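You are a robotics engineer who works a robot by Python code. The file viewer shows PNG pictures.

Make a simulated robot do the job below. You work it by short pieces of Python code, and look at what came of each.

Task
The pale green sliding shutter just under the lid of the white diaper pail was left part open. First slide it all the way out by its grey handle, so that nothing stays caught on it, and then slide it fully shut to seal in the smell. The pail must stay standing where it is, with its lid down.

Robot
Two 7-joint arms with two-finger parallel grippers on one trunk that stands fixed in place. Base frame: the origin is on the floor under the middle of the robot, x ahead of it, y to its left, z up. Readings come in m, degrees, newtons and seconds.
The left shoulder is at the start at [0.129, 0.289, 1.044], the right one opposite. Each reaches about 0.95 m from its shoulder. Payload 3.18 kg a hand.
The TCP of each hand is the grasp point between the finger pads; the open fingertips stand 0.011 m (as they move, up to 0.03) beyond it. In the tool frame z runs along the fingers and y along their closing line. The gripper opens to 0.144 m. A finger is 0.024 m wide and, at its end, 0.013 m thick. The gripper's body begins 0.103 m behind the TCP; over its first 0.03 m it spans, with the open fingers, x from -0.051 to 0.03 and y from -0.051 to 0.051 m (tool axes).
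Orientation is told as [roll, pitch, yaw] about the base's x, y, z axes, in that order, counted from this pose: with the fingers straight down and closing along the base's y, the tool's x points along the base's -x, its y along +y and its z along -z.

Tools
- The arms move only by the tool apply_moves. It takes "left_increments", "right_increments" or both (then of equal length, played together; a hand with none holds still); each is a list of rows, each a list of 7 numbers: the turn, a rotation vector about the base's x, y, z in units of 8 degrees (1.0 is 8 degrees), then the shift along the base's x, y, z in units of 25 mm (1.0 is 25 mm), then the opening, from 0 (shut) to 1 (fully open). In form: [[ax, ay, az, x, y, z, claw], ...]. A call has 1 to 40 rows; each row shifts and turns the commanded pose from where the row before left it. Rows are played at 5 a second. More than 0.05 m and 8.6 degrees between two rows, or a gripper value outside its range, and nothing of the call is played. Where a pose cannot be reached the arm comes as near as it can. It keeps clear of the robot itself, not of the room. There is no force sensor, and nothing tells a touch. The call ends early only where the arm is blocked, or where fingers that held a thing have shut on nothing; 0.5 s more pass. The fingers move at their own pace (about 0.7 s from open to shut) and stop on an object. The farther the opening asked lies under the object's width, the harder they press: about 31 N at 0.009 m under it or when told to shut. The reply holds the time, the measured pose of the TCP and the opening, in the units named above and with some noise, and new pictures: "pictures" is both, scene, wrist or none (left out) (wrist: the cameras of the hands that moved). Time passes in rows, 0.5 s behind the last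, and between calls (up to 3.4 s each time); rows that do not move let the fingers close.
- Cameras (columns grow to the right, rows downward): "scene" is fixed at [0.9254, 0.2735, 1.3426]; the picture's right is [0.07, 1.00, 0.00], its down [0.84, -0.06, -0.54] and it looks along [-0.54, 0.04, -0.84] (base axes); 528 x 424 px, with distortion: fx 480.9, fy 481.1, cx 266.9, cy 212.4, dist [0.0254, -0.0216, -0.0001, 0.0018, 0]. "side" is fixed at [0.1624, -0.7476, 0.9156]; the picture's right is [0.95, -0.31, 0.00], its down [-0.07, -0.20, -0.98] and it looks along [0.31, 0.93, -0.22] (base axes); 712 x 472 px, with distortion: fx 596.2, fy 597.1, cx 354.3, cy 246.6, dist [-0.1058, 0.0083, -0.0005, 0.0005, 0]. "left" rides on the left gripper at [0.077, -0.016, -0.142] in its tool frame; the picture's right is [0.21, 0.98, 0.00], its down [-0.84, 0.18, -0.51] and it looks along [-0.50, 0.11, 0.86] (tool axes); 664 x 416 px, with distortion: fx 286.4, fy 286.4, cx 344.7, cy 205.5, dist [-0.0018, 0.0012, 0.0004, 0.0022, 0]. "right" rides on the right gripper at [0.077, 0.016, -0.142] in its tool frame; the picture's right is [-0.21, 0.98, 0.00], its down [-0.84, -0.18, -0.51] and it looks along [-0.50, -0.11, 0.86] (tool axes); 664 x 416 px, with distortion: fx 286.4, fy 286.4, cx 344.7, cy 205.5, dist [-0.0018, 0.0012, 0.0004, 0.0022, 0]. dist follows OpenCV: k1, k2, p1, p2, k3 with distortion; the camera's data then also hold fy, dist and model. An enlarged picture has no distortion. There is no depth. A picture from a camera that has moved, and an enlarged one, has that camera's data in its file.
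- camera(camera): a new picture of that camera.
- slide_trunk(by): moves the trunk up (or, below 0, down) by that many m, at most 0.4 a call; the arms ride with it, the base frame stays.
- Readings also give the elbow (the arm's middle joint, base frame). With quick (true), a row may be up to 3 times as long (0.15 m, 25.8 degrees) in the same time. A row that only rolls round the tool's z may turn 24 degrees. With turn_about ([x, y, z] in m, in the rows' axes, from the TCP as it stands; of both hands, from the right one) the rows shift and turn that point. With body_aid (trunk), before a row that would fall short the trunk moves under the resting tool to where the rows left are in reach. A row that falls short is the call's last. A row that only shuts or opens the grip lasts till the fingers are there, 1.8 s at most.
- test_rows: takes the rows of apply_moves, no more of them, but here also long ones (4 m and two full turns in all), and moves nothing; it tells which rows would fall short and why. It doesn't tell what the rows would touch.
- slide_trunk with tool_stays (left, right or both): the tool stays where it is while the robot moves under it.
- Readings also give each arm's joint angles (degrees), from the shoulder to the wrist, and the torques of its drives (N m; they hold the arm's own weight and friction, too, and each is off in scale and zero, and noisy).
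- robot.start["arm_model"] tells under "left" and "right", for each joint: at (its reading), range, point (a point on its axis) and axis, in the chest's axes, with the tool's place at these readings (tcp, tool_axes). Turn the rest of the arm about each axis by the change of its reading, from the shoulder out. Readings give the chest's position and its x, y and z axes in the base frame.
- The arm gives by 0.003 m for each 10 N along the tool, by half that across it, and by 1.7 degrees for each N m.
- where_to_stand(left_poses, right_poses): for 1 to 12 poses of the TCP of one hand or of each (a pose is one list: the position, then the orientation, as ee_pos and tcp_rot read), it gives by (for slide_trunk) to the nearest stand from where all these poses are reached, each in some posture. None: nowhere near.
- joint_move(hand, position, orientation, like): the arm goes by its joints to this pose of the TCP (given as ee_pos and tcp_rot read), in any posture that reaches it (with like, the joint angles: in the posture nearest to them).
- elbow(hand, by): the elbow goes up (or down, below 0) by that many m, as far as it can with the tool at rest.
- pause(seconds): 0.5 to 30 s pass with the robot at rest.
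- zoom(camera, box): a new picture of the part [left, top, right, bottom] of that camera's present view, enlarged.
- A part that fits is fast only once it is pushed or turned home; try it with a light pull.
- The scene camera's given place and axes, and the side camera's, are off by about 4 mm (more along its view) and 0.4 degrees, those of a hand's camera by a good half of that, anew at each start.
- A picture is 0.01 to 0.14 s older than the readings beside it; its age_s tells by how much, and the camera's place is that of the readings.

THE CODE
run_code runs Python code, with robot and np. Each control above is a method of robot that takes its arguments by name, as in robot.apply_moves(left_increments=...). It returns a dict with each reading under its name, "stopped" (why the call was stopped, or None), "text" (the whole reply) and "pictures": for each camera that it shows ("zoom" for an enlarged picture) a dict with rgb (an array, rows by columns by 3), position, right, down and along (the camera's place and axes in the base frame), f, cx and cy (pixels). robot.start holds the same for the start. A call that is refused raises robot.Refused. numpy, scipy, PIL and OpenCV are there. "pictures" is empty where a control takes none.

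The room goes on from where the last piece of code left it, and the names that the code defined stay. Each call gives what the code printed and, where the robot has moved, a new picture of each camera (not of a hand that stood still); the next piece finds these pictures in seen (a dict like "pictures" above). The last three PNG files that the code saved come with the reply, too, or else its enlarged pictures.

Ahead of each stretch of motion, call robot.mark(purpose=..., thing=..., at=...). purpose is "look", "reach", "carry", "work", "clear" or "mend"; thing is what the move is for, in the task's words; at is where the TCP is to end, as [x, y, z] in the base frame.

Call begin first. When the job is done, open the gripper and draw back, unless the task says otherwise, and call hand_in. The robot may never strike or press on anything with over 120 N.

Request:
begin()

```text
The code runs in /workdir/runs/start0.
time: 0.0
left_ee_pos: [0.2659, 0.6939, 0.7372]
left_tcp_rot: [0.1, 0.0, 0.0]
left_gripper_width: 0.1442
left_joint angles: [96.5, 15.9, 92.6, 114.5, 61.7, 121.1, 8.6]
left_joint torques: [19.06, 5.71, -8.76, 0.88, -0.39, 0.34, -0.19]
left_elbow: [0.4603, 0.4187, 0.9485]
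right_ee_pos: [0.4953, 0.0191, 0.7819]
right_tcp_rot: [0.0, 0.0, -0.1]
right_gripper_width: 0.1437
right_joint angles: [117.4, 9.2, -96.6, 104.5, -117.5, 100.1, -115.9]
right_joint torques: [21.7, 2.08, 10.71, -1.04, -0.48, 0.22, -0.07]
right_elbow: [0.4918, -0.3165, 1.0718]
trunk travel left (down, up): [-0.13, 0.239]
chest position: [0.1105, -0.0001, 1.0506]
chest axes: [[0.9242, 0.0, -0.382], [0.0, 1.0, 0.0], [0.382, 0.0, 0.9242]]
at 0 s; pictures: scene, right, left, side
```

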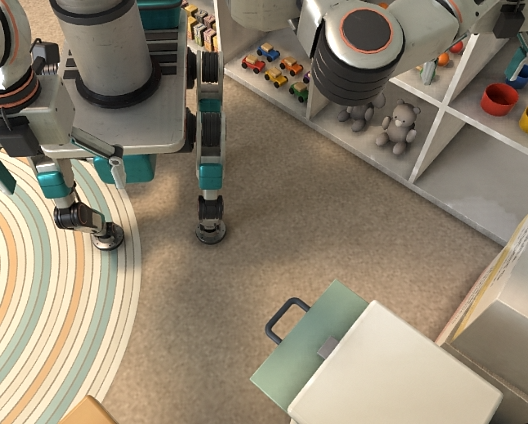

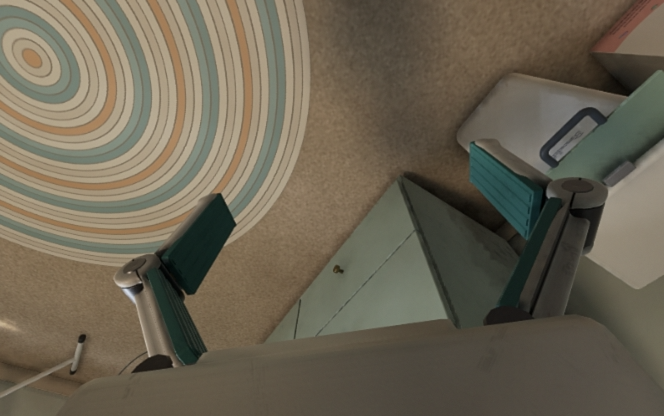

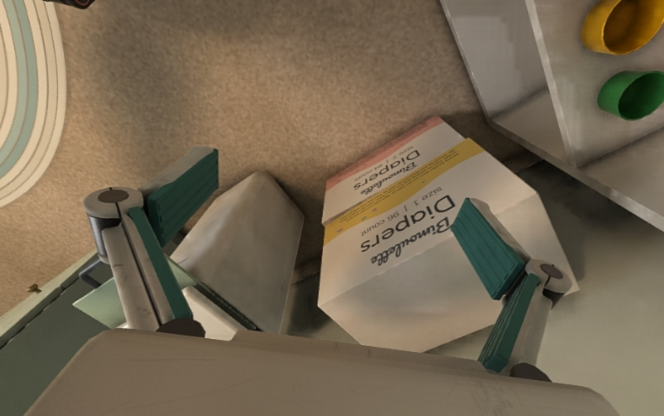

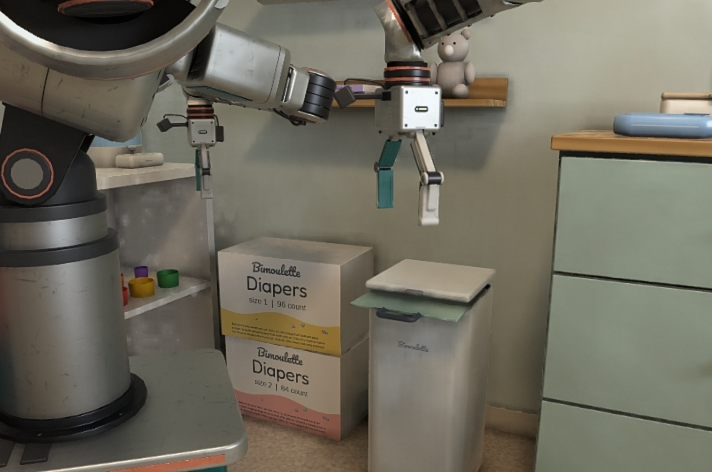

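```python
from PIL import Image
import cv2, json
print(robot.start.keys())
for k,v in robot.start['pictures'].items():
    print(k,{a:(b if a!='rgb' else b.shape) for a,b in v.items()})
print(robot.start['arm_model'])
z1=robot.zoom(camera='scene',box=[235,265,415,410])
z2=robot.zoom(camera='side',box=[340,245,510,358])
z3=robot.zoom(camera='right',box=[500,70,664,210])
for i,z in enumerate([z1,z2,z3]):
    p=z['pictures']['zoom']; print({a:(b if a!='rgb' else b.shape) for a,b in p.items()})
    Image.fromarray(p['rgb']).save(f'z{i}.png')
```

```text
dict_keys(['stopped', 'text', 'time', 'left_ee_pos', 'left_tcp_rot', 'left_gripper_width', 'left_joint angles', 'left_joint torques', 'left_elbow', 'right_ee_pos', 'right_tcp_rot', 'right_gripper_width', 'right_joint angles', 'right_joint torques', 'right_elbow', 'trunk travel left (down, up)', 'chest position', 'chest axes', 'pictures', 'arm_model'])
scene {'position': array([0.9254, 0.2735, 1.3426]), 'right': array([0.0666, 0.9978, 0.    ]), 'down': array([ 0.8419, -0.0562, -0.5367]), 'along': array([-0.5355,  0.0357, -0.8438]), 'f': 480.9, 'cx': 266.9, 'cy': 212.4, 'fy': 481.1, 'dist': array([ 0.0254, -0.0216, -0.0001,  0.0018,  0.    ]), 'model': 'radial', 'age_s': 0.067, 'rgb': (424, 528, 3)}
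right {'position': array([0.4184, 0.035 , 0.9246]), 'right': array([0.2114, 0.9774, 0.0013]), 'down': array([ 0.8427, -0.183 ,  0.5065]), 'along': array([ 0.4953, -0.106 , -0.8622]), 'f': 286.4, 'cx': 344.7, 'cy': 205.5, 'fy': 286.4, 'dist': array([-0.0018,  0.0012,  0.0004,  0.0022,  0.    ]), 'model': 'radial', 'age_s': 0.067, 'rgb': (416, 664, 3)}
left {'position': array([0.189 , 0.678 , 0.8774]), 'right': array([-0.2101,  0.9776,  0.0028]), 'down': array([0.8436, 0.1798, 0.506 ]), 'along': array([ 0.4942,  0.1087, -0.8625]), 'f': 286.4, 'cx': 344.7, 'cy': 205.5, 'fy': 286.4, 'dist': array([-0.0018,  0.0012,  0.0004,  0.0022,  0.    ]), 'model': 'radial', 'age_s': 0.092, 'rgb': (416, 664, 3)}
side {'position': array([ 0.1624, -0.7476,  0.9156]), 'right': array([ 0.9497, -0.3131,  0.    ]), 'down': array([-0.0675, -0.2048, -0.9765]), 'along': array([ 0.3057,  0.9274, -0.2157]), 'f': 596.2, 'cx': 354.3, 'cy': 246.6, 'fy': 597.1, 'dist': array([-0.1058,  0.0083, -0.0005,  0.0005,  0.    ]), 'model': 'radial', 'age_s': 0.072, 'rgb': (472, 712, 3)}
{'left': {'at': [96.55, 15.93, 92.6, 114.52, 61.72, 121.1, 8.6], 'range': [[-66.0, 170.0], [-23.0, 147.0], [-147.0, 147.0], [2.0, 144.0], [-164.0, 164.0], [-164.0, 164.0], [-172.0, 172.0]], 'point': [[0.02, 0.2156, 0.0], [0.02, 0.2886, 0.0], [0.1243, 0.3185, 0.012], [0.3594, 0.4185, 0.0375], [0.3144, 0.5205, 0.0273], [0.1682, 0.6942, 0.001], [0.1892, 0.6942, -0.0498]], 'axis': [[0.0, -1.0, 0.0], [-0.114, 0.0, 0.9935], [-0.9553, -0.2744, -0.1097], [-0.1263, 0.0436, 0.991], [0.6395, -0.7601, 0.115], [-0.3102, -0.8567, 0.4122], [-0.3817, -0.0009, 0.9243]], 'slides': [False, False, False, False, False, False, False], 'tcp': [0.264, 0.6944, -0.231], 'tool_axes': [[-0.9243, -0.0002, -0.3817], [-0.0005, 1.0, 0.0007], [0.3817, 0.0009, -0.9243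]]}, 'right': {'at': [117.42, 9.22, -96.55, 104.54, -117.51, 100.08, -115.91], 'range': [[-66.0, 170.0], [-23.0, 147.0], [-147.0, 147.0], [2.0, 144.0], [-164.0, 164.0], [-164.0, 164.0], [-172.0, 172.0]], 'point': [[0.02, -0.2156, 0.0], [0.02, -0.2886, 0.0], [0.1157, -0.3061, 0.0496], [0.345, -0.3163, 0.1646], [0.3696, -0.207, 0.1629], [0.3622, 0.019, 0.1307], [0.3832, 0.0191, 0.0798]], 'axis': [[0.0, -1.0, 0.0], [0.4604, 0.0, -0.8877], [0.8762, -0.1603, 0.4545], [-0.4412, 0.1126, 0.8903], [-0.0323, 0.9895, -0.1411], [-0.5284, 0.38, -0.7592], [0.3818, 0.0008, -0.9242]], 'slides': [False, False, False, False, False, False, False], 'tcp': [0.4581, 0.0192, -0.1013], 'tool_axes': [[-0.9242, 0.0016, -0.3818], [0.0012, 1.0, 0.0013], [0.3818, 0.0008, -0.9242]]}}
{'position': array([0.9254, 0.2735, 1.3426]), 'right': array([0.0666, 0.9978, 0.    ]), 'down': array([ 0.8419, -0.0562, -0.5367]), 'along': array([-0.5355,  0.0357, -0.8438]), 'f': 1415.1, 'cx': 93.8, 'cy': -154.4, 'age_s': 0.067, 'rgb': (425, 528, 3)}
{'position': array([ 0.1624, -0.7476,  0.9156]), 'right': array([ 0.9497, -0.3131,  0.    ]), 'down': array([-0.0675, -0.2048, -0.9765]), 'along': array([ 0.3057,  0.9274, -0.2157]), 'f': 2471.8, 'cx': 59.5, 'cy': 7.4, 'age_s': 0.072, 'rgb': (475, 712, 3)}
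{'position': array([0.4184, 0.035 , 0.9246]), 'right': array([0.2114, 0.9774, 0.0013]), 'down': array([ 0.8427, -0.183 ,  0.5065]), 'along': array([ 0.4953, -0.106 , -0.8622]), 'f': 850.3, 'cx': -368.6, 'cy': 401.7, 'age_s': 0.067, 'rgb': (415, 664, 3)}
at 0 s; pictures: z0.png, z1.png, z2.png
```

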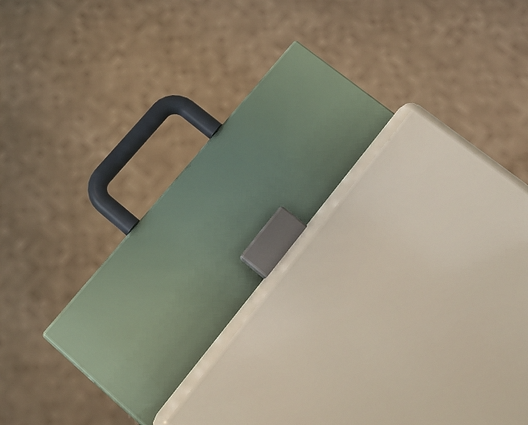

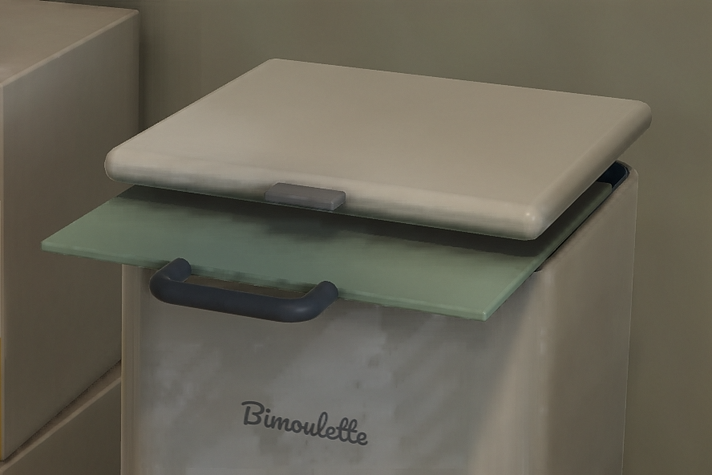

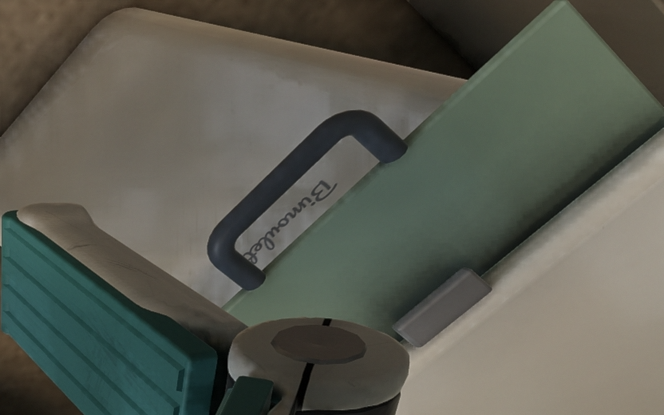

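```python
Z=[z['pictures']['zoom'] for z in (z1,z2,z3)]
def ray(p,uv):
    u,v=uv
    if 'dist' in p:
        K=np.array([[p['f'],0,p['cx']],[0,p.get('fy',p['f']),p['cy']],[0,0,1]])
        x,y=cv2.undistortPoints(np.array([[[u,v]]],float),K,np.array(p['dist'])).ravel()
    else:
        x,y=(u-p['cx'])/p['f'],(v-p['cy'])/p['f']
    d=x*p['right']+y*p['down']+p['along']
    return np.array(p['position']),d/np.linalg.norm(d)
def tri(obs):
    A=np.zeros((3,3));b=np.zeros(3);R=[]
    for p,uv in obs:
        o,d=ray(p,uv);M=np.eye(3)-np.outer(d,d);A+=M;b+=M@o;R.append((o,M))
    X=np.linalg.solve(A,b)
    return X,[round(float(np.linalg.norm(M@(X-o))),4) for o,M in R]
def onz(p,uv,z):
    o,d=ray(p,uv);return o+d*(z-o[2])/d[2]
def proj(p,X):
    r=np.array(X)-p['position'];x,y,z=r@p['right'],r@p['down'],r@p['along']
    return np.array([p['cx']+p['f']*x/z,p['cy']+p['f']*y/z])
pts={'A':[(296,41),(42,241),(562,-2)],'B':[(43,334),(486,314)],'hl':[(217,131),(181,268),(397,150)],'hr':[(132,228),(327,292),(255,281)],
'cl':[(172,104),(160,287),(352,121)],'cr':[(97,190),(300,311),(219,247)],
'lidL':[(408,104),(108,155)],'lidR':[(155,420),(538,215)],'tabL':[(282,207),(266,190),(466,268)],'tabR':[(240,259),(331,200),(392,327)]}
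P={}
for k,v in pts.items():
    X,e=tri(list(zip(Z,v)));P[k]=X;print(k,X.round(4),e)
    if len(v)==3: print('   2 cams',tri(list(zip(Z[:2],v[:2])))[0].round(4))
for a,b in (('A','B'),('hl','hr'),('cl','cr'),('lidL','lidR')):
    d=P[a]-P[b];print(a,b,np.linalg.norm(d),np.degrees(np.arctan2(d[1],d[0])))
```

```text
A [0.5454 0.4312 0.5108] [0.0084, 0.0065, 0.0041]
   2 cams [0.5479 0.4311 0.5127]
B [0.7194 0.2615 0.5119] [0.0073, 0.0073]
hl [0.602 0.375 0.509] [0.0086, 0.0057, 0.0041]
   2 cams [0.6042 0.3741 0.5106]
hr [0.6589 0.3182 0.5088] [0.0091, 0.0063, 0.0038]
   2 cams [0.6608 0.3172 0.5105]
cl [0.5819 0.3495 0.5095] [0.0095, 0.0062, 0.0039]
   2 cams [0.5839 0.3484 0.5106]
cr [0.635  0.298  0.5084] [0.008, 0.0059, 0.0033]
   2 cams [0.6368 0.2976 0.51  ]
lidL [0.605  0.4882 0.539 ] [0.0075, 0.0075]
lidR [0.7762 0.3189 0.5398] [0.0056, 0.0056]
tabL [0.6606 0.4036 0.535 ] [0.0083, 0.0072, 0.0051]
   2 cams [0.6633 0.4035 0.5383]
tabR [0.6876 0.3763 0.5343] [0.0098, 0.0086, 0.0051]
   2 cams [0.6902 0.3764 0.5378]
A B 0.2430035826907495 135.7203041318455
hl hr 0.08045997455917366 135.05583039439884
cl cr 0.07392335278020885 135.87796886600452
lidL lidR 0.24074951707233463 135.33806938365873
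at 0 s; pictures: none, as the robot has not moved
```

```python
from scipy.spatial.transform import Rotation as Rot
S=robot.start['pictures']
print('box corner',tri([(S['scene'],(435,343)),(S['side'],(340,266)),(S['left'],(318,306))]))
print('lid back', tri([(S['scene'],(502,396)),(S['side'],(405,259))]))
R0=np.diag([-1.,1,-1])
def Rof(rpy): return Rot.from_euler('xyz',rpy,degrees=True)
def rows_to(p0,r0,g0,p1,r1,g1,N,ease=True):
    t=np.linspace(0,1,N+1)
    s=(3*t**2-2*t**3) if ease else t
    dv=np.degrees((r1*r0.inv()).as_rotvec());dp=np.array(p1)-np.array(p0)
    return [list(dv*(s[i+1]-s[i])/8)+list(dp*(s[i+1]-s[i])/0.025)+[float(g0+(g1-g0)*s[i+1])] for i in range(N)]
yaw=45.4
n=-np.array([np.cos(np.radians(yaw)),np.sin(np.radians(yaw)),0]);tl=np.array([n[1],-n[0],0])
edge=(P['hl']+P['hr'])/2
g=edge+0.025*n+np.array([0,0,0.008])
print(n,tl,g)
st=robot.start
rg=Rof([0,-8,yaw])
zt=rg.apply([0,0,-1]);print(zt)
pre=g-0.075*zt
rows=rows_to(st['left_ee_pos'],Rof(st['left_tcp_rot']),1,pre,rg,0.85,17)
rows2=rows_to(pre,rg,.85,g,rg,.85,2)+rows_to(g,rg,.6,g+0.13*n,rg,.6,4)+rows_to(g+0.13*n,rg,.6,g-0.085*n,rg,.6,8)
print(robot.test_rows(left_increments=rows+rows2)['text'])
print(pre, np.abs(np.array(rows)).max(0))
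```

```text
box corner (array([0.63358928, 0.67114299, 0.49889653]), [0.0883, 0.053, 0.051])
lid back (array([0.77616977, 0.66008686, 0.54078966]), [0.0089, 0.0089])
[-0.70215305 -0.71202605 -0.        ] [-0.71202605  0.70215305  0.        ] [0.61287684 0.3287967  0.51688446]
[ 0.09772082  0.09909487 -0.99026807]
left hand would fall short: row 8, 9, 10, 11, 12, 13, 14, 15, 16, 17, 18, 19, 20, 21, 22, 23 (row 8: the arm would meet the robot's body; short by 0.044 m and 4.0 degrees; another posture of the arm reaches the last pose; with body_aid the robot looks for a place from which the rows are in reach)
[0.60554778 0.32136458 0.59115456] [0.03387441 0.08390534 0.4992505  1.19737422 1.31331436 0.51485995
 0.99850397]
at 0 s; pictures: scene, side
```

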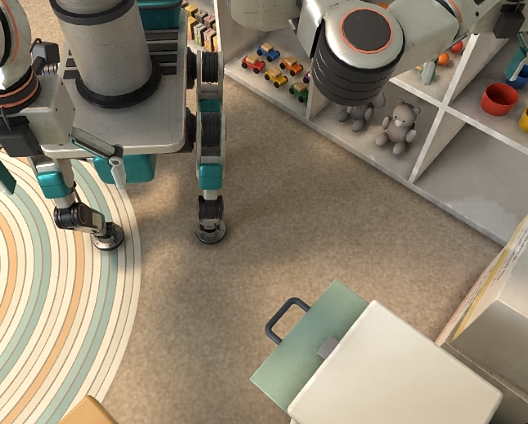

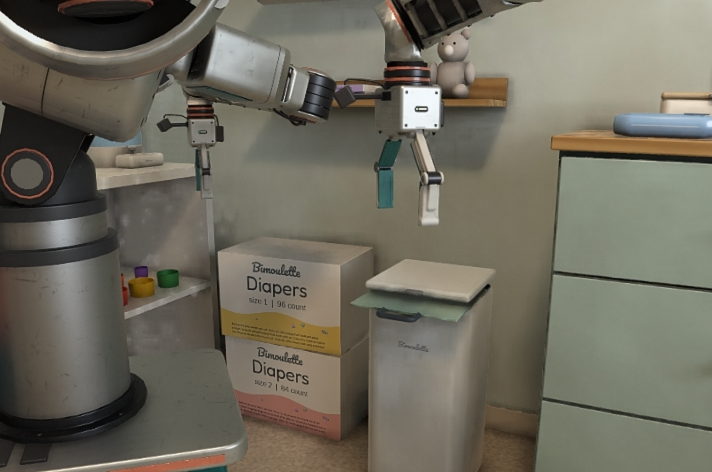

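```python
from scipy.optimize import least_squares
AM=robot.start['arm_model']
def fk(hand,q,st=robot.start):
    m=AM[hand];C=np.array(st['chest axes']).T;c=np.array(st['chest position'])
    R=np.eye(3);t=np.zeros(3);pts=[]
    for i in range(7):
        p=np.array(m['point'][i]);a=np.array(m['axis'][i]);a=a/np.linalg.norm(a)
        pts.append(c+C@(R@p+t))
        Ri=Rot.from_rotvec(a*np.radians(q[i]-m['at'][i])).as_matrix()
        t=t+R@(p-Ri@p);R=R@Ri
    return c+C@(R@np.array(m['tcp'])+t),C@R@np.array(m['tool_axes']).T,np.array(pts)
def ik(hand,p,r,q0,w=1e-4,j3=None):
    Rt=r.as_matrix()@R0;rng=np.array(AM[hand]['range'])
    def f(q):
        x,R,_=fk(hand,q)
        e=list(x-p)+list(0.3*Rot.from_matrix(R@Rt.T).as_rotvec())+list(w*np.radians(q-q0))
        if j3 is not None:e.append(0.1*np.radians(q[2]-j3))
        return e
    s=least_squares(f,np.clip(q0,rng[:,0]+1,rng[:,1]-1),bounds=(rng[:,0],rng[:,1]),xtol=1e-12,ftol=1e-12,gtol=1e-12)
    return s.x,np.linalg.norm(s.fun[:6])
np.set_printoptions(precision=4,suppress=True,linewidth=160)
qL=np.array(st['left_joint angles']);print(fk('left',qL))
q=qL.copy()
for j3 in range(90,-121,-20):
    q,e=ik('left',pre,rg,q,j3=j3);print(j3,q.round(0),round(e,4),fk('left',q)[2][3])
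for tilt in (0,8,20,35,50):
    o=[0,-tilt,yaw]
    ps=[list(g+d*n)+o for d in (0,0.13,-0.085)]
    print(tilt,'R',robot.where_to_stand(right_poses=ps)['text'])
    print(tilt,'L',robot.where_to_stand(left_poses=ps)['text'])
```

```text
(array([0.2662, 0.6942, 0.7361]), array([[-1.    ,  0.0006, -0.0014],
       [ 0.0006,  1.    ,  0.0004],
       [ 0.0014,  0.0004, -1.    ]]), array([[0.129 , 0.2155, 1.043 ],
       [0.129 , 0.2885, 1.043 ],
       [0.23  , 0.3183, 1.0141],
       [0.457 , 0.4182, 0.9477],
       [0.4116, 0.5203, 0.9554],
       [0.2666, 0.6941, 0.9871],
       [0.2665, 0.6941, 0.9321]]))
90 [121. -23. 140.  92.  71.  50. 148.] 0.054 [0.4716 0.1649 1.0713]
70 [ 52. -23.  34.  96.  98. 130. 143.] 0.0341 [0.3212 0.1623 0.759 ]
50 [ 49. -23.  29.  98.  98. 130. 146.] 0.0182 [0.3055 0.1603 0.7499]
30 [ 46. -23.  25. 100.  99. 131. 148.] 0.004 [0.2928 0.1585 0.7434]
10 [ 41. -10.  10. 101. 105. 143. 154.] 0.0 [0.2749 0.2338 0.7125]
-10 [ 41.  10.  -8. 101. 125. 149. 172.] 0.002 [0.2739 0.3473 0.7127]
-30 [ 44.  14. -14. 100. 125. 155. 172.] 0.018 [0.2856 0.3706 0.7232]
-50 [ 47.  18. -20. 100. 125. 162. 172.] 0.0354 [0.2999 0.3925 0.7372]
-70 [ 49.  20. -24.  99. 125. 164. 172.] 0.0452 [0.3088 0.4008 0.7454]
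-90 [ 51.  21. -26.  98. 126. 164. 172.] 0.0539 [0.3163 0.405  0.7517]
-110 [ 53.  22. -29.  96. 128. 164. 172.] 0.0644 [0.3249 0.4096 0.7593]
0 R by: None
0 L by: -0.1
8 R by: None
8 L by: -0.1
20 R by: None
20 L by: 0.0
35 R by: None
35 L by: 0.0
50 R by: None
50 L by: 0.0
at 0 s; pictures: scene, side
```

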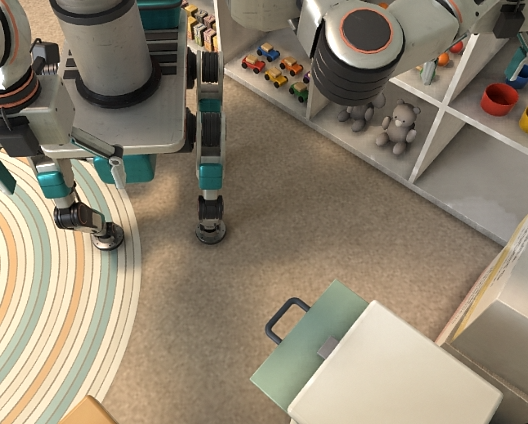

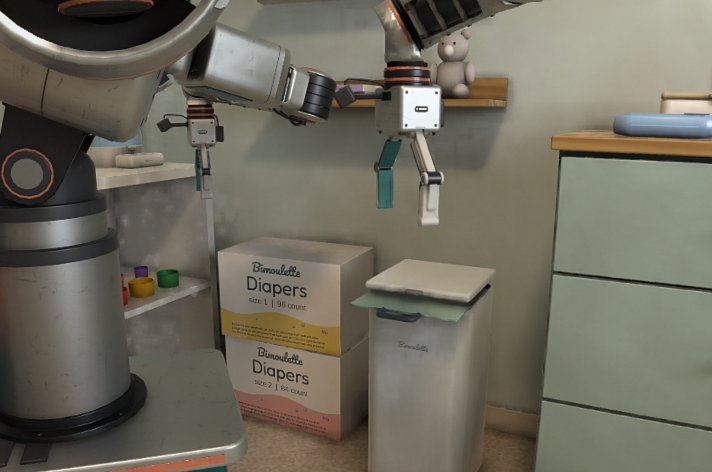

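```python
rs=np.random.RandomState(0);rng=np.array(AM['left']['range'])
def sols(p,r,j3,N=8):
    out=[]
    for k in range(N):
        q0=np.array([60,30,j3,90,*rs.uniform(-150,150,3)],float)
        q,e=ik('left',p,r,q0,w=1e-6,j3=j3)
        if e<1e-3 and abs(q[2]-j3)<1 and not any(np.abs(q-o).max()<3 for o in out):out.append(q)
    return out
for tilt in (8,25):
    r=Rof([0,-tilt,yaw])
    for d in (0.12,0,-0.085):
        for j3 in (20,0,-30,-60):
            ss=sols(g+d*n,r,j3,5)
            print(tilt,d,j3,[s.round(0).astype(int).tolist() for s in ss], fk('left',ss[0])[2][3].round(2) if ss else '')
```

```text
8 0.12 20 [] 
8 0.12 0 [[25, -13, 0, 106, 26, -128, 86]] [0.18 0.2  0.69]
8 0.12 -30 [[34, 20, -30, 106, 62, -130, 125]] [0.22 0.4  0.71]
8 0.12 -60 [[53, 37, -60, 106, 73, -112, 138]] [0.3  0.49 0.79]
8 0 20 [[41, -16, 20, 91, 15, -118, 65], [41, -16, 20, 91, 116, 118, 165]] [0.27 0.2  0.72]
8 0 0 [[38, 2, 0, 91, 41, -125, 88]] [0.26 0.3  0.7 ]
8 0 -30 [[45, 27, -30, 91, 66, -117, 111]] [0.28 0.44 0.75]
8 0 -60 [[61, 41, -60, 91, 76, -99, 119]] [0.32 0.51 0.82]
8 -0.085 20 [[51, -5, 20, 75, 20, -114, 64]] [0.33 0.27 0.74]
8 -0.085 0 [[48, 9, 0, 75, 42, -117, 81]] [0.31 0.35 0.73]
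8 -0.085 -30 [[54, 28, -30, 75, 65, -108, 97]] [0.32 0.45 0.78]
8 -0.085 -60 [[67, 40, -60, 75, 78, -93, 104]] [0.35 0.5  0.84]
25 0.12 20 [] 
25 0.12 0 [] 
25 0.12 -30 [[25, 11, -30, 109, 29, -123, 116]] [0.17 0.34 0.68]
25 0.12 -60 [[46, 31, -60, 109, 148, 124, -120], [46, 31, -60, 109, 55, -124, 146]] [0.27 0.45 0.75]
25 0 20 [] 
25 0 0 [[30, -6, 0, 98, 10, -105, 76], [30, -6, 0, 98, 124, 105, -170]] [0.21 0.25 0.69]
25 0 -30 [[37, 23, -30, 98, 146, 113, -143], [37, 23, -30, 98, 40, -113, 111]] [0.24 0.41 0.72]
25 0 -60 [[55, 38, -60, 98, 55, -106, 130]] [0.31 0.49 0.8 ]
25 -0.085 20 [[42, -13, 20, 86, -2, -92, 55]] [0.28 0.22 0.72]
25 -0.085 0 [[39, 3, 0, 86, 17, -102, 76], [39, 3, 0, 86, 134, 102, -167]] [0.26 0.31 0.7 ]
25 -0.085 -30 [[45, 27, -30, 86, 42, -103, 102]] [0.28 0.44 0.75]
25 -0.085 -60 [[61, 40, -60, 86, 56, -94, 117]] [0.33 0.5  0.82]
at 0 s; pictures: none, as the robot has not moved
```

```python
for tilt in (8,15,22):
    rg=Rof([0,tilt,yaw-180]);zt=rg.apply([0,0,-1]);pre=g-0.075*zt
    rows=rows_to(st['left_ee_pos'],Rof(st['left_tcp_rot']),1,pre,rg,0.85,25)
    rows2=rows_to(pre,rg,.85,g,rg,.85,2)+rows_to(g,rg,.6,g+0.13*n,rg,.6,4)+rows_to(g+0.13*n,rg,.6,g-0.085*n,rg,.6,8)
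    print(tilt,zt,robot.test_rows(left_increments=rows+rows2)['text'])
    for d in (0.12,0,-0.085):
        for j3 in (0,-30,-60):
            q,e=ik('left',g+d*n,rg,np.array([45,20,j3,90,140,115,20.]),j3=j3);print('  ',d,j3,q.round(0),round(e,4))
```

```text
8 [ 0.0977  0.0991 -0.9903] left hand would fall short: row 10, 11, 12, 13, 14, 15, 16, 17, 18, 19, 20, 21, 22, 23, 24, 26, 27, 28, 29, 30, 31 (row 10: the arm would meet the robot's body; short by 0.009 m and 2.0 degrees; another posture of the arm reaches the last pose; with body_aid the robot looks for a place from which the rows are in reach)
   0.12 0 [ 25. -13.  -0. 106. 115. 128.  -5.] 0.0
   0.12 -30 [ 34.  20. -30. 106. 148. 130.  31.] 0.0
   0.12 -60 [ 45.  30. -49. 106. 164. 123.  52.] 0.0141
   0 0 [ 38.   2.  -0.  91. 132. 125.  -0.] 0.0
   0 -30 [ 44.  25. -28.  91. 164. 118.  30.] 0.0024
   0 -60 [ 48.  28. -37.  91. 164. 120.  36.] 0.0266
   -0.085 0 [ 48.   9.  -0.  75. 144. 117.   3.] 0.0
   -0.085 -30 [ 51.  22. -21.  75. 164. 113.  21.] 0.0088
   -0.085 -60 [ 54.  24. -29.  76. 164. 115.  26.] 0.0319
15 [ 0.1817  0.1843 -0.9659] left hand would fall short: row 10, 11, 12, 13, 14, 15, 16, 17, 18, 19, 20, 21, 22, 23, 24, 29, 30, 31 (row 10: the arm would meet the robot's body; short by 0.017 m and 4.0 degrees; another posture of the arm reaches the last pose; with body_aid the robot looks for a place from which the rows are in reach)
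   0.12 0 [ 21. -18.  -0. 108. 113. 115.  -0.] 0.0
   0.12 -30 [ 30.  16. -30. 108. 137. 129.  30.] 0.0
   0.12 -60 [ 49.  34. -58. 108. 164. 119.  61.] 0.0031
   0 0 [ 35.  -1.  -0.  94. 129. 118.   4.] 0.0
   0 -30 [ 42.  26. -30.  94. 159. 116.  34.] 0.0
   0 -60 [ 49.  31. -44.  95. 164. 115.  46.] 0.0208
   -0.085 0 [ 44.   7.  -0.  80. 140. 111.   7.] 0.0
   -0.085 -30 [ 49.  25. -26.  80. 164. 108.  29.] 0.0044
   -0.085 -60 [ 52.  28. -36.  81. 164. 110.  36.] 0.029
22 [ 0.263   0.2667 -0.9272] left hand would fall short: row 10, 11, 12, 13, 14, 15, 16, 17, 18, 19, 20, 21, 22, 23, 24, 29, 30, 31 (row 10: the arm would meet the robot's body; short by 0.029 m and 7.0 degrees; another posture of the arm reaches the last pose; with body_aid the robot looks for a place from which the rows are in reach)
   0.12 0 [ 17. -23.  -0. 109. 111. 102.   5.] 0.0001
   0.12 -30 [ 27.  13. -30. 109. 128. 125.  30.] 0.0
   0.12 -60 [ 47.  32. -60. 109. 154. 122.  61.] 0.0
   0 0 [ 31.  -4.  -0.  97. 125. 109.   8.] 0.0
   0 -30 [ 39.  24. -30.  97. 150. 114.  36.] 0.0
   0 -60 [ 51.  35. -53.  97. 164. 110.  56.] 0.0111
   -0.085 0 [ 41.   5.  -0.  84. 136. 105.  11.] 0.0
   -0.085 -30 [ 47.  27. -30.  84. 161. 104.  36.] 0.0
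   -0.085 -60 [ 52.  31. -43.  85. 164. 105.  47.] 0.0231
at 0 s; pictures: scene, side
```

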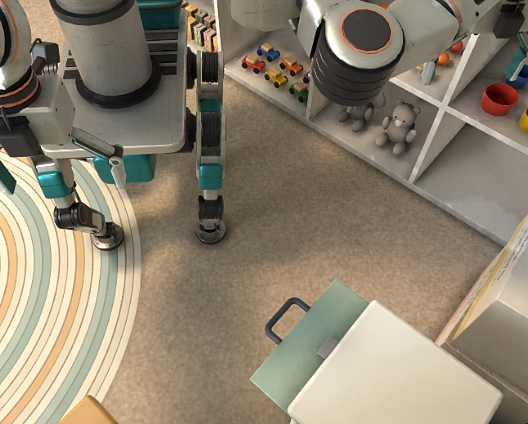

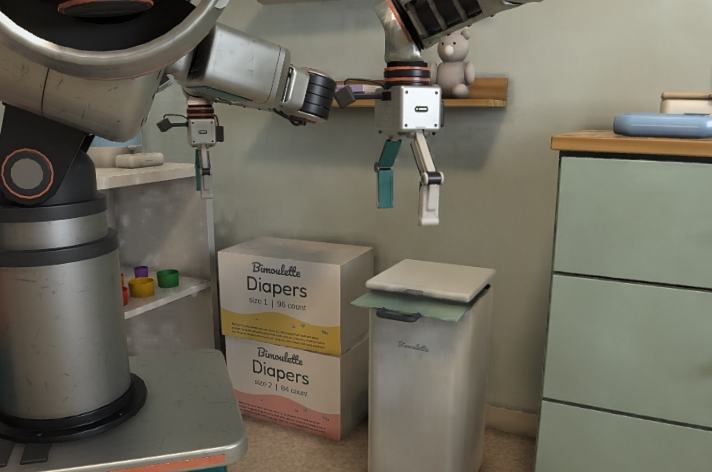

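```python
for nm,obs in {'boxFR':[(S['left'],(318,306)),(S['side'],(340,266))],'boxFL':[(S['left'],(536,197)),(S['side'],(218,250))],'boxBR':[(S['left'],(400,372)),(S['side'],(373,248))],'boxBL':[(S['left'],(580,290)),(S['side'],(262,236))]}.items():
    X,e=tri(obs);print(nm,X,e,X@n)
for nm,r,q0 in (('flip',Rof([0,18,yaw-180]),[45,20,-28,90,140,115,20.]),('noflip',Rof([0,-18,yaw]),[45,25,-40,95,50,-110,110.])):
    zt=r.apply([0,0,-1]);pre=g-0.085*zt
    q,e=ik('left',pre,r,np.array(q0),j3=q0[2]);print(nm,q.round(0),e,pre)
    for s in np.linspace(0,1,11):
        x,R,pp=fk('left',qL+(q-qL)*s);print(round(s,1),x.round(3),R[:,2].round(2),'elbow',pp[3].round(2),'wrist',pp[5].round(2),'n',round(x@n,2))
```

```text
boxFR [0.6061 0.7194 0.5246] [0.0, 0.0] -0.9377539181606964
boxFL [0.3147 0.9716 0.5354] [0.0028, 0.0028] -0.9127393531114786
boxBR [0.7768 0.9283 0.5199] [0.0031, 0.0031] -1.2063856979048173
boxBL [0.4694 1.1477 0.5307] [0.0019, 0.0019] -1.1467611821503914
flip [ 42.  25. -28. 108. 141. 138.  21.] 3.381651917522298e-08 [0.5944 0.3101 0.5977]
0.0 [0.266 0.694 0.736] [-0.  0. -1.] elbow [0.46 0.42 0.95] wrist [0.27 0.69 0.99] n -0.68
0.1 [0.283 0.762 0.802] [-0.01  0.27 -0.96] elbow [0.45 0.42 0.92] wrist [0.29 0.69 1.04] n -0.74
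0.2 [0.324 0.803 0.873] [ 0.02  0.49 -0.87] elbow [0.44 0.43 0.9 ] wrist [0.32 0.68 1.09] n -0.8
0.3 [0.388 0.815 0.936] [ 0.09  0.65 -0.75] elbow [0.42 0.43 0.88] wrist [0.37 0.65 1.12] n -0.85
0.4 [0.468 0.796 0.978] [ 0.2   0.74 -0.64] elbow [0.41 0.43 0.85] wrist [0.42 0.61 1.14] n -0.9
0.5 [0.554 0.747 0.988] [ 0.33  0.75 -0.58] elbow [0.39 0.43 0.83] wrist [0.47 0.56 1.13] n -0.92
0.6 [0.631 0.675 0.961] [ 0.45  0.69 -0.58] elbow [0.37 0.43 0.81] wrist [0.52 0.5  1.11] n -0.92
0.7 [0.684 0.585 0.899] [ 0.51  0.58 -0.63] elbow [0.35 0.43 0.79] wrist [0.56 0.44 1.06] n -0.9
0.8 [0.7   0.488 0.808] [ 0.51  0.45 -0.74] elbow [0.33 0.43 0.77] wrist [0.57 0.38 0.99] n -0.84
0.9 [0.671 0.393 0.702] [ 0.41  0.32 -0.86] elbow [0.3  0.43 0.75] wrist [0.57 0.31 0.92] n -0.75
1.0 [0.594 0.31  0.598] [ 0.22  0.22 -0.95] elbow [0.27 0.43 0.73] wrist [0.54 0.25 0.84] n -0.64
noflip [  49.   34.  -40.  108.   73. -131.  134.] 7.340191154471312e-08 [0.5944 0.3101 0.5977]
0.0 [0.266 0.694 0.736] [-0.  0. -1.] elbow [0.46 0.42 0.95] wrist [0.27 0.69 0.99] n -0.68
0.1 [0.165 0.776 0.848] [-0.47  0.32 -0.82] elbow [0.45 0.43 0.93] wrist [0.28 0.7  1.05] n -0.67
0.2 [0.132 0.828 1.028] [-0.73  0.59 -0.34] elbow [0.44 0.44 0.91] wrist [0.32 0.68 1.11] n -0.68
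0.3 [0.192 0.817 1.228] [-0.67  0.68  0.29] elbow [0.42 0.44 0.89] wrist [0.36 0.65 1.16] n -0.72
0.4 [0.338 0.732 1.376] [-0.31  0.52  0.79] elbow [0.41 0.45 0.88] wrist [0.41 0.6  1.18] n -0.76
0.5 [0.524 0.59  1.414] [0.21 0.18 0.96] elbow [0.4  0.45 0.86] wrist [0.47 0.54 1.17] n -0.79
0.6 [0.689 0.432 1.324] [ 0.67 -0.2   0.72] elbow [0.38 0.46 0.84] wrist [0.52 0.48 1.14] n -0.79
0.7 [0.779 0.305 1.135] [ 0.87 -0.45  0.18] elbow [0.36 0.46 0.82] wrist [0.56 0.42 1.09] n -0.76
0.8 [0.775 0.242 0.91 ] [ 0.78 -0.46 -0.43] elbow [0.34 0.46 0.8 ] wrist [0.58 0.36 1.02] n -0.72
0.9 [0.697 0.252 0.717] [ 0.5  -0.2  -0.85] elbow [0.32 0.47 0.79] wrist [0.57 0.3  0.93] n -0.67
1.0 [0.594 0.31  0.598] [ 0.22  0.22 -0.95] elbow [0.29 0.47 0.77] wrist [0.54 0.25 0.84] n -0.64
at 0 s; pictures: none, as the robot has not moved
```

```python
ori=[0,12,yaw-180];rg=Rof(ori);zt=rg.apply([0,0,-1]);pre=g-0.105*zt
q,e=ik('left',pre,rg,np.array([45,20,-24,90,140,115,20.]),j3=-24);print(q,e,pre)
robot.mark(purpose='reach',thing='grey handle of the shutter',at=g.tolist())
try:
    r=robot.joint_move(hand='left',position=pre.tolist(),orientation=ori,like=q.tolist());print(r['text'])
except robot.Refused as ex: print('refused',ex)
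```

```text
[ 45.0244  24.3062 -24.     107.0131 141.4606 147.5668  12.1811] 6.699523668488806e-08 [0.5975 0.3133 0.6196]
time: 6.5
left_ee_pos: [0.5979, 0.3122, 0.6201]
left_tcp_rot: [-0.1, 12.1, -134.6]
left_gripper_width: 0.1442
left_joint angles: [44.5, 23.3, -23.0, 106.9, 139.3, 148.4, 10.3]
left_joint torques: [21.41, 5.81, 6.1, 6.92, -0.57, 0.27, -0.27]
left_elbow: [0.2818, 0.4209, 0.7409]
right_ee_pos: [0.4954, 0.0191, 0.7819]
right_tcp_rot: [0.0, 0.0, -0.1]
right_gripper_width: 0.1437
right_joint angles: [117.4, 9.2, -96.6, 104.5, -117.5, 100.1, -115.9]
right_joint torques: [21.67, 2.57, 10.7, -1.89, -0.49, 0.19, 0.08]
right_elbow: [0.4928, -0.3184, 1.0751]
trunk travel left (down, up): [-0.13, 0.239]
chest position: [0.1105, -0.0001, 1.0506]
chest axes: [[0.9242, 0.0, -0.3818], [0.0, 1.0, 0.0], [0.3818, 0.0, 0.9242]]
at 7 s; pictures: scene, left, side
```

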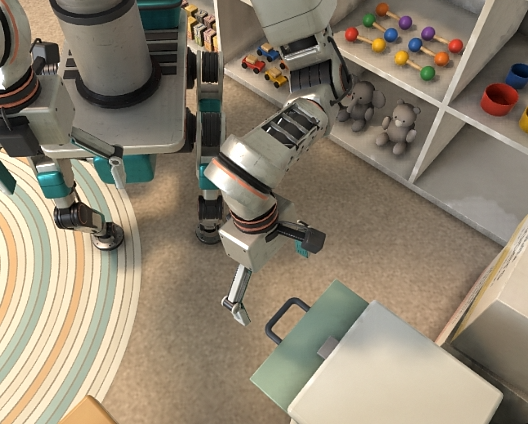

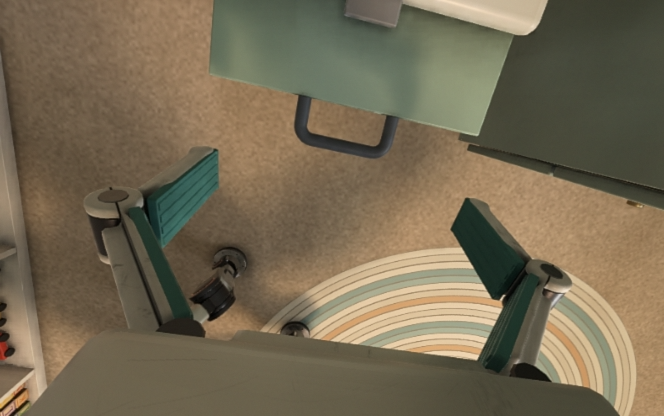

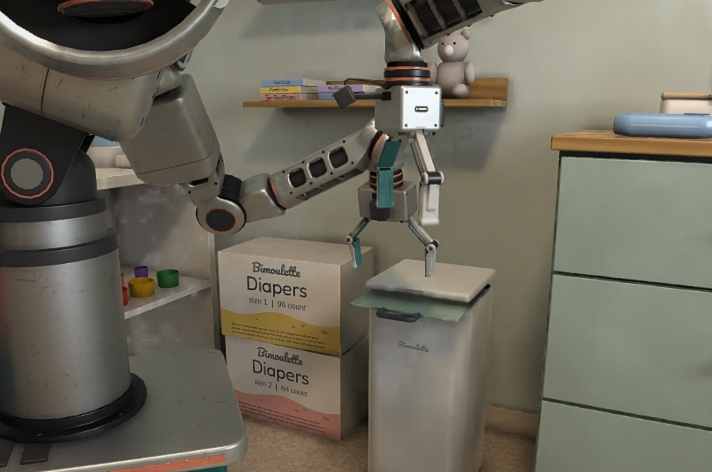

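```python
def zoom(cam,box,name=None):
    p=robot.zoom(camera=cam,box=box)['pictures']['zoom']
    if name: Image.fromarray(p['rgb']).save(name+'.png')
    return p
L1=seen['left']
a=zoom('left',[270,75,420,169],'a')
b=zoom('left',[190,0,560,232],'b')
c=zoom('side',[330,215,510,335],'c')
```

```text
at 7 s; pictures: a.png, b.png, c.png
```

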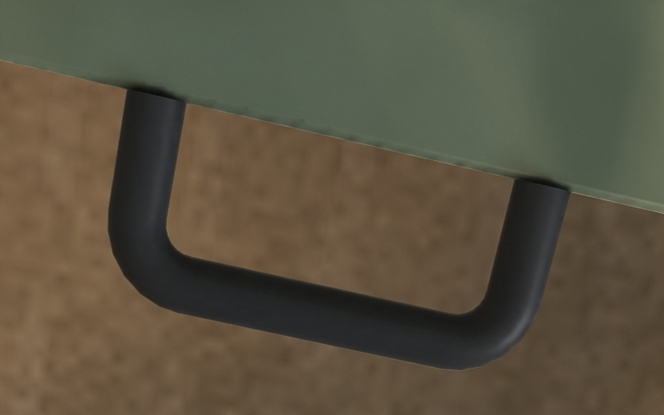

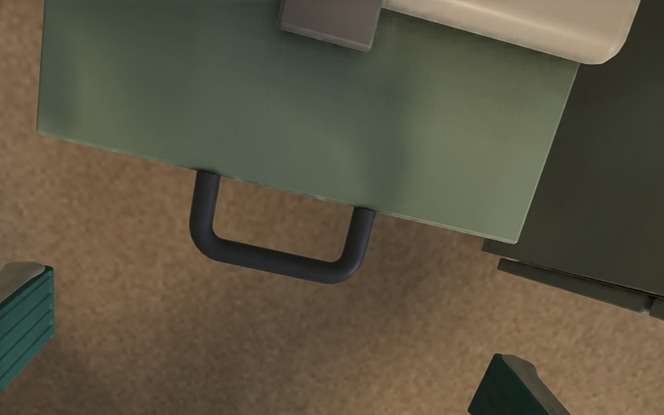

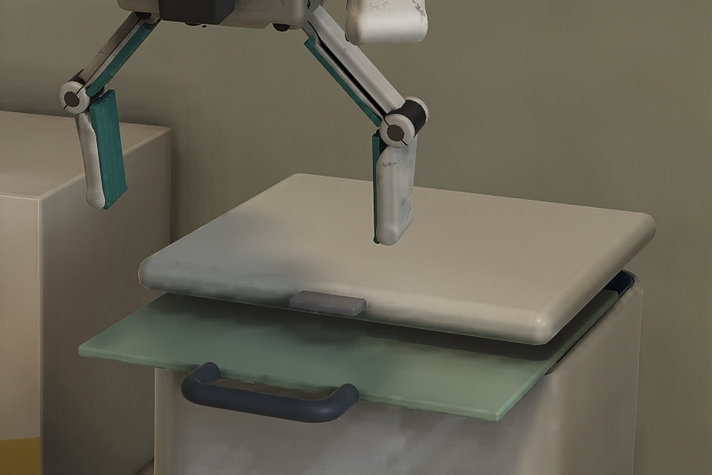

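```python
Lp={'A':(b,(37,132)),'B':(b,(517,243)),'hl':(a,(157,94)),'hr':(a,(543,185))}
def loc(X): return np.array([X@n,X@tl,X[2]])
for k,o in Lp.items():
    ob=list(zip(Z,pts[k]))
    print(k,'L+side',loc(tri([o,ob[1]])[0]),tri([o,ob[1]])[1],'all',loc(tri([o,o,o]+ob)[0]), 'L+R', (loc(tri([o,ob[2]])[0]),tri([o,ob[2]])[1]) if len(ob)>2 else '', 'z.509',loc(onz(*o,0.509)))
d=onz(*Lp['A'],.511)-onz(*Lp['B'],.511);print(np.linalg.norm(d),np.degrees(np.arctan2(d[1],d[0])))
for e0,e1 in (((37,132),(45,0)),((517,243),(579,64))):
    d=onz(b,e1,.511)-onz(b,e0,.511);print('side edge',np.degrees(np.arctan2(d[1],d[0])),np.linalg.norm(d))
for nm,uv in {'outL':(117,150),'inL':(177,160),'outR':(555,250),'inR':(499,240),'barout':(310,341),'barin':(320,285)}.items(): print(nm,loc(onz(a,uv,.509)))
# fingertip check
tcp=np.array(r['left_ee_pos']);Rt=Rof(r['left_tcp_rot']).as_matrix()@R0
print('tcp',loc(tcp))
for sy in (-1,1):
    for sx in (-1,1):
        X=tcp+Rt@np.array([0.012*sx,0.072*sy,0.011]);print(sy,sx,'left',proj(b,X).round(0),'side',proj(c,X).round(0))
print('g',loc(g))
```

```text
A L+side [-0.694  -0.0822  0.5136] [0.0029, 0.0029] all [-0.6934 -0.0839  0.5093] L+R (array([-0.6952, -0.0792,  0.5002]), [0.0005, 0.0005]) z.509 [-0.695  -0.0833  0.509 ]
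B L+side [-0.6924 -0.3222  0.5131] [0.0014, 0.0014] all [-0.6928 -0.3266  0.5096] L+R  z.509 [-0.6931 -0.3257  0.509 ]
hl L+side [-0.693  -0.1623  0.5117] [0.0025, 0.0025] all [-0.6926 -0.1644  0.5076] L+R (array([-0.6938, -0.1619,  0.5017]), [0.0019, 0.0019]) z.509 [-0.694  -0.1644  0.509 ]
hr L+side [-0.6922 -0.2413  0.5117] [0.002, 0.002] all [-0.6919 -0.2447  0.5071] L+R (array([-0.6926, -0.2435,  0.503 ]), [0.0015, 0.0015]) z.509 [-0.693  -0.2437  0.509 ]
0.24065449626584196 134.9506616705587
side edge 45.151310031566155 0.05336569347077801
side edge 45.27528448942809 0.08304381214601765
outL [-0.682  -0.1584  0.509 ]
inL [-0.6826 -0.1703  0.509 ]
outR [-0.6811 -0.2495  0.509 ]
inR [-0.6807 -0.2376  0.509 ]
barout [-0.6527 -0.2035  0.509 ]
barin [-0.6644 -0.2033  0.509 ]
tcp [-0.6421 -0.2065  0.6201]
-1 -1 left [ 64. 332.] side [121. 221.]
-1 1 left [ 64. 265.] side [140. 202.]
1 -1 left [469. 406.] side [386. 255.]
1 1 left [497. 350.] side [402. 234.]
g [-0.6644 -0.2055  0.5169]
at 7 s; pictures: none, as the robot has not moved
```

```python
def W(a_,b_,z): return a_*n+b_*tl+np.array([0,0,z])
g=W(-0.668,-0.2053,0.505)-0.008*zt
print(g,loc(g))
rows=rows_to(pre,rg,1,g,rg,0.76,6)
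rows2=rows_to(g,rg,.6,g+0.14*n,rg,.6,14,False)+rows_to(g+0.14*n,rg,.6,g-0.09*n,rg,.6,8,False)
print(robot.test_rows(left_increments=rows+rows2)['text'])
robot.mark(purpose='reach',thing='grey handle of the shutter',at=g.tolist())
r=robot.apply_moves(left_increments=rows);print(r['text'])
print(loc(np.array(r['left_ee_pos'])))
a2=zoom('left',[190,90,500,284],'a')
c2=zoom('side',[330,235,510,355],'c')
```

```text
[0.614  0.3303 0.5128] [-0.6663 -0.2053  0.5128]
every row is in reach
time: 8.4
left_ee_pos: [0.6138, 0.3313, 0.5131]
left_tcp_rot: [-0.2, 12.1, -134.7]
left_gripper_width: 0.1092
left_joint angles: [37.3, 11.0, -11.0, 91.8, 142.1, 120.6, 13.5]
left_joint torques: [21.51, 3.59, 3.1, 7.07, -0.75, 0.18, -0.17]
left_elbow: [0.2487, 0.352, 0.7069]
right_ee_pos: [0.4953, 0.0191, 0.7819]
right_tcp_rot: [0.0, 0.0, -0.1]
right_gripper_width: 0.1437
right_joint angles: [117.4, 9.2, -96.6, 104.5, -117.5, 100.1, -115.9]
right_joint torques: [20.92, 2.59, 10.2, -1.69, -0.51, 0.18, -0.08]
right_elbow: [0.4928, -0.3184, 1.0751]
left joints allow a turn about the tool's z of: [200.0, -80.0]
trunk travel left (down, up): [-0.13, 0.239]
chest position: [0.1105, -0.0001, 1.0507]
chest axes: [[0.9243, 0.0, -0.3818], [0.0, 1.0, 0.0], [0.3818, 0.0, 0.9243]]
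[-0.6669 -0.2044  0.5131]
at 8 s; pictures: scene, left, side, a.png, c.png
```

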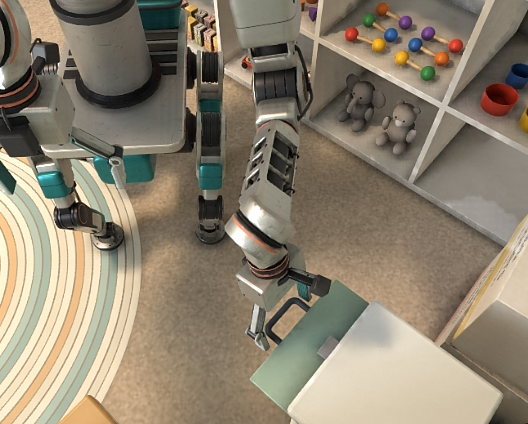

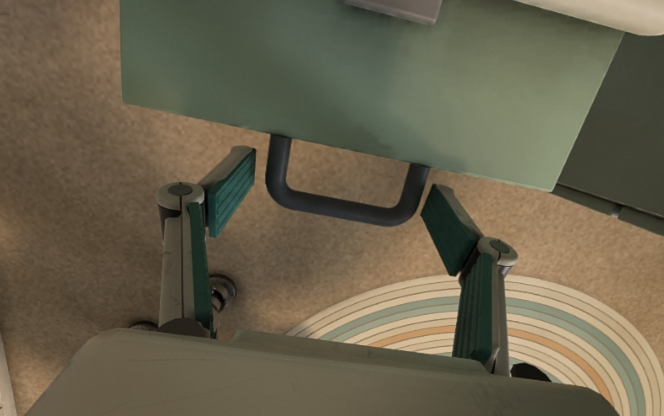

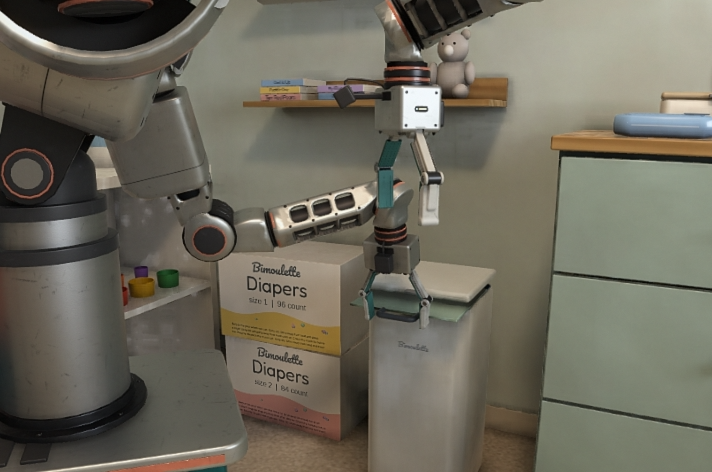

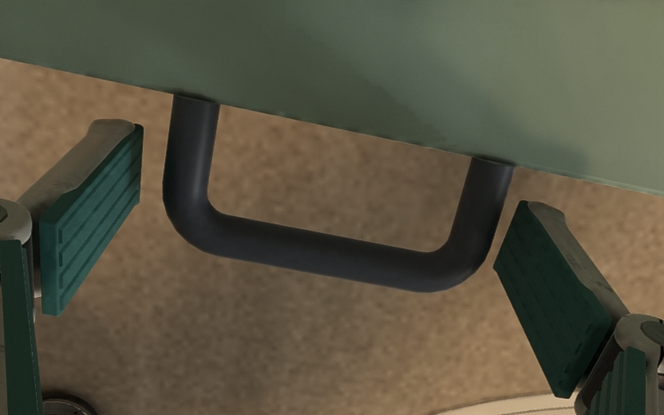

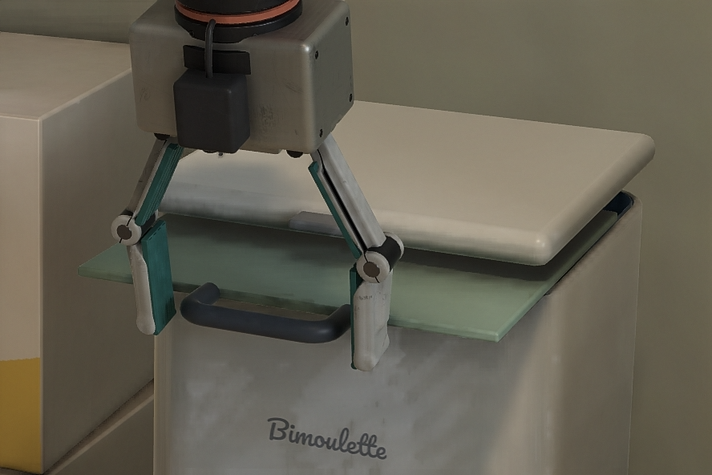

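```python
tcp=np.array(r['left_ee_pos']);Rt=Rof(r['left_tcp_rot']).as_matrix()@R0
def on_toolx(p,uv,x):
    o,d=ray(p,uv);o=Rt.T@(o-tcp);d=Rt.T@d;return o+d*(x-o[0])/d[0]
def on_toolz(p,uv,z):
    o,d=ray(p,uv);o=Rt.T@(o-tcp);d=Rt.T@d;return o+d*(z-o[2])/d[2]
for uv in ((143,125),(139,201),(521,201),(493,265)): print(on_toolz(a2,uv,0.021))
for k,uv in (('hl',(197,99)),('hr',(493,162))): print(k,loc(tri([Lp[k],(a2,uv)])[0]))
for z in (0.502,0.505,0.508):
    print(z,'w1',np.linalg.norm(onz(*Lp['A'],z+.002)-onz(*Lp['B'],z+.002)),'w2',np.linalg.norm(onz(seen['left'],(122,101),z+.002)-onz(seen['left'],(552,191),z+.002)))
    for uv in ((168,150),(503,214)): print(Rt.T@(onz(a2,uv,z)-tcp))
SB=[400,335,511,424];DB=[430,255,510,308]
ref_s=zoom('scene',SB,'a');ref_d=zoom('side',DB,'b');ref_r=zoom('right',[540,190,664,300],'c')
```

```text
[ 0.0111 -0.0564  0.021 ]
[-0.0128 -0.0563  0.021 ]
[0.011  0.0543 0.021 ]
[-0.012   0.0538  0.021 ]
hl [-0.694  -0.1644  0.5115]
hr [-0.6928 -0.2446  0.5032]
0.502 w1 0.24703307057050267 w2 0.24949253979845604
[ 0.0086 -0.0476  0.0134]
[0.0092 0.0474 0.0132]
0.505 w1 0.24429939586850524 w2 0.24493143303797243
[ 0.0098 -0.047   0.0106]
[0.0105 0.0462 0.0104]
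0.508 w1 0.2415657211665077 w2 0.2403703262774888
[ 0.0111 -0.0465  0.0078]
[0.0117 0.0451 0.0076]
at 8 s; pictures: a.png, b.png, c.png
```

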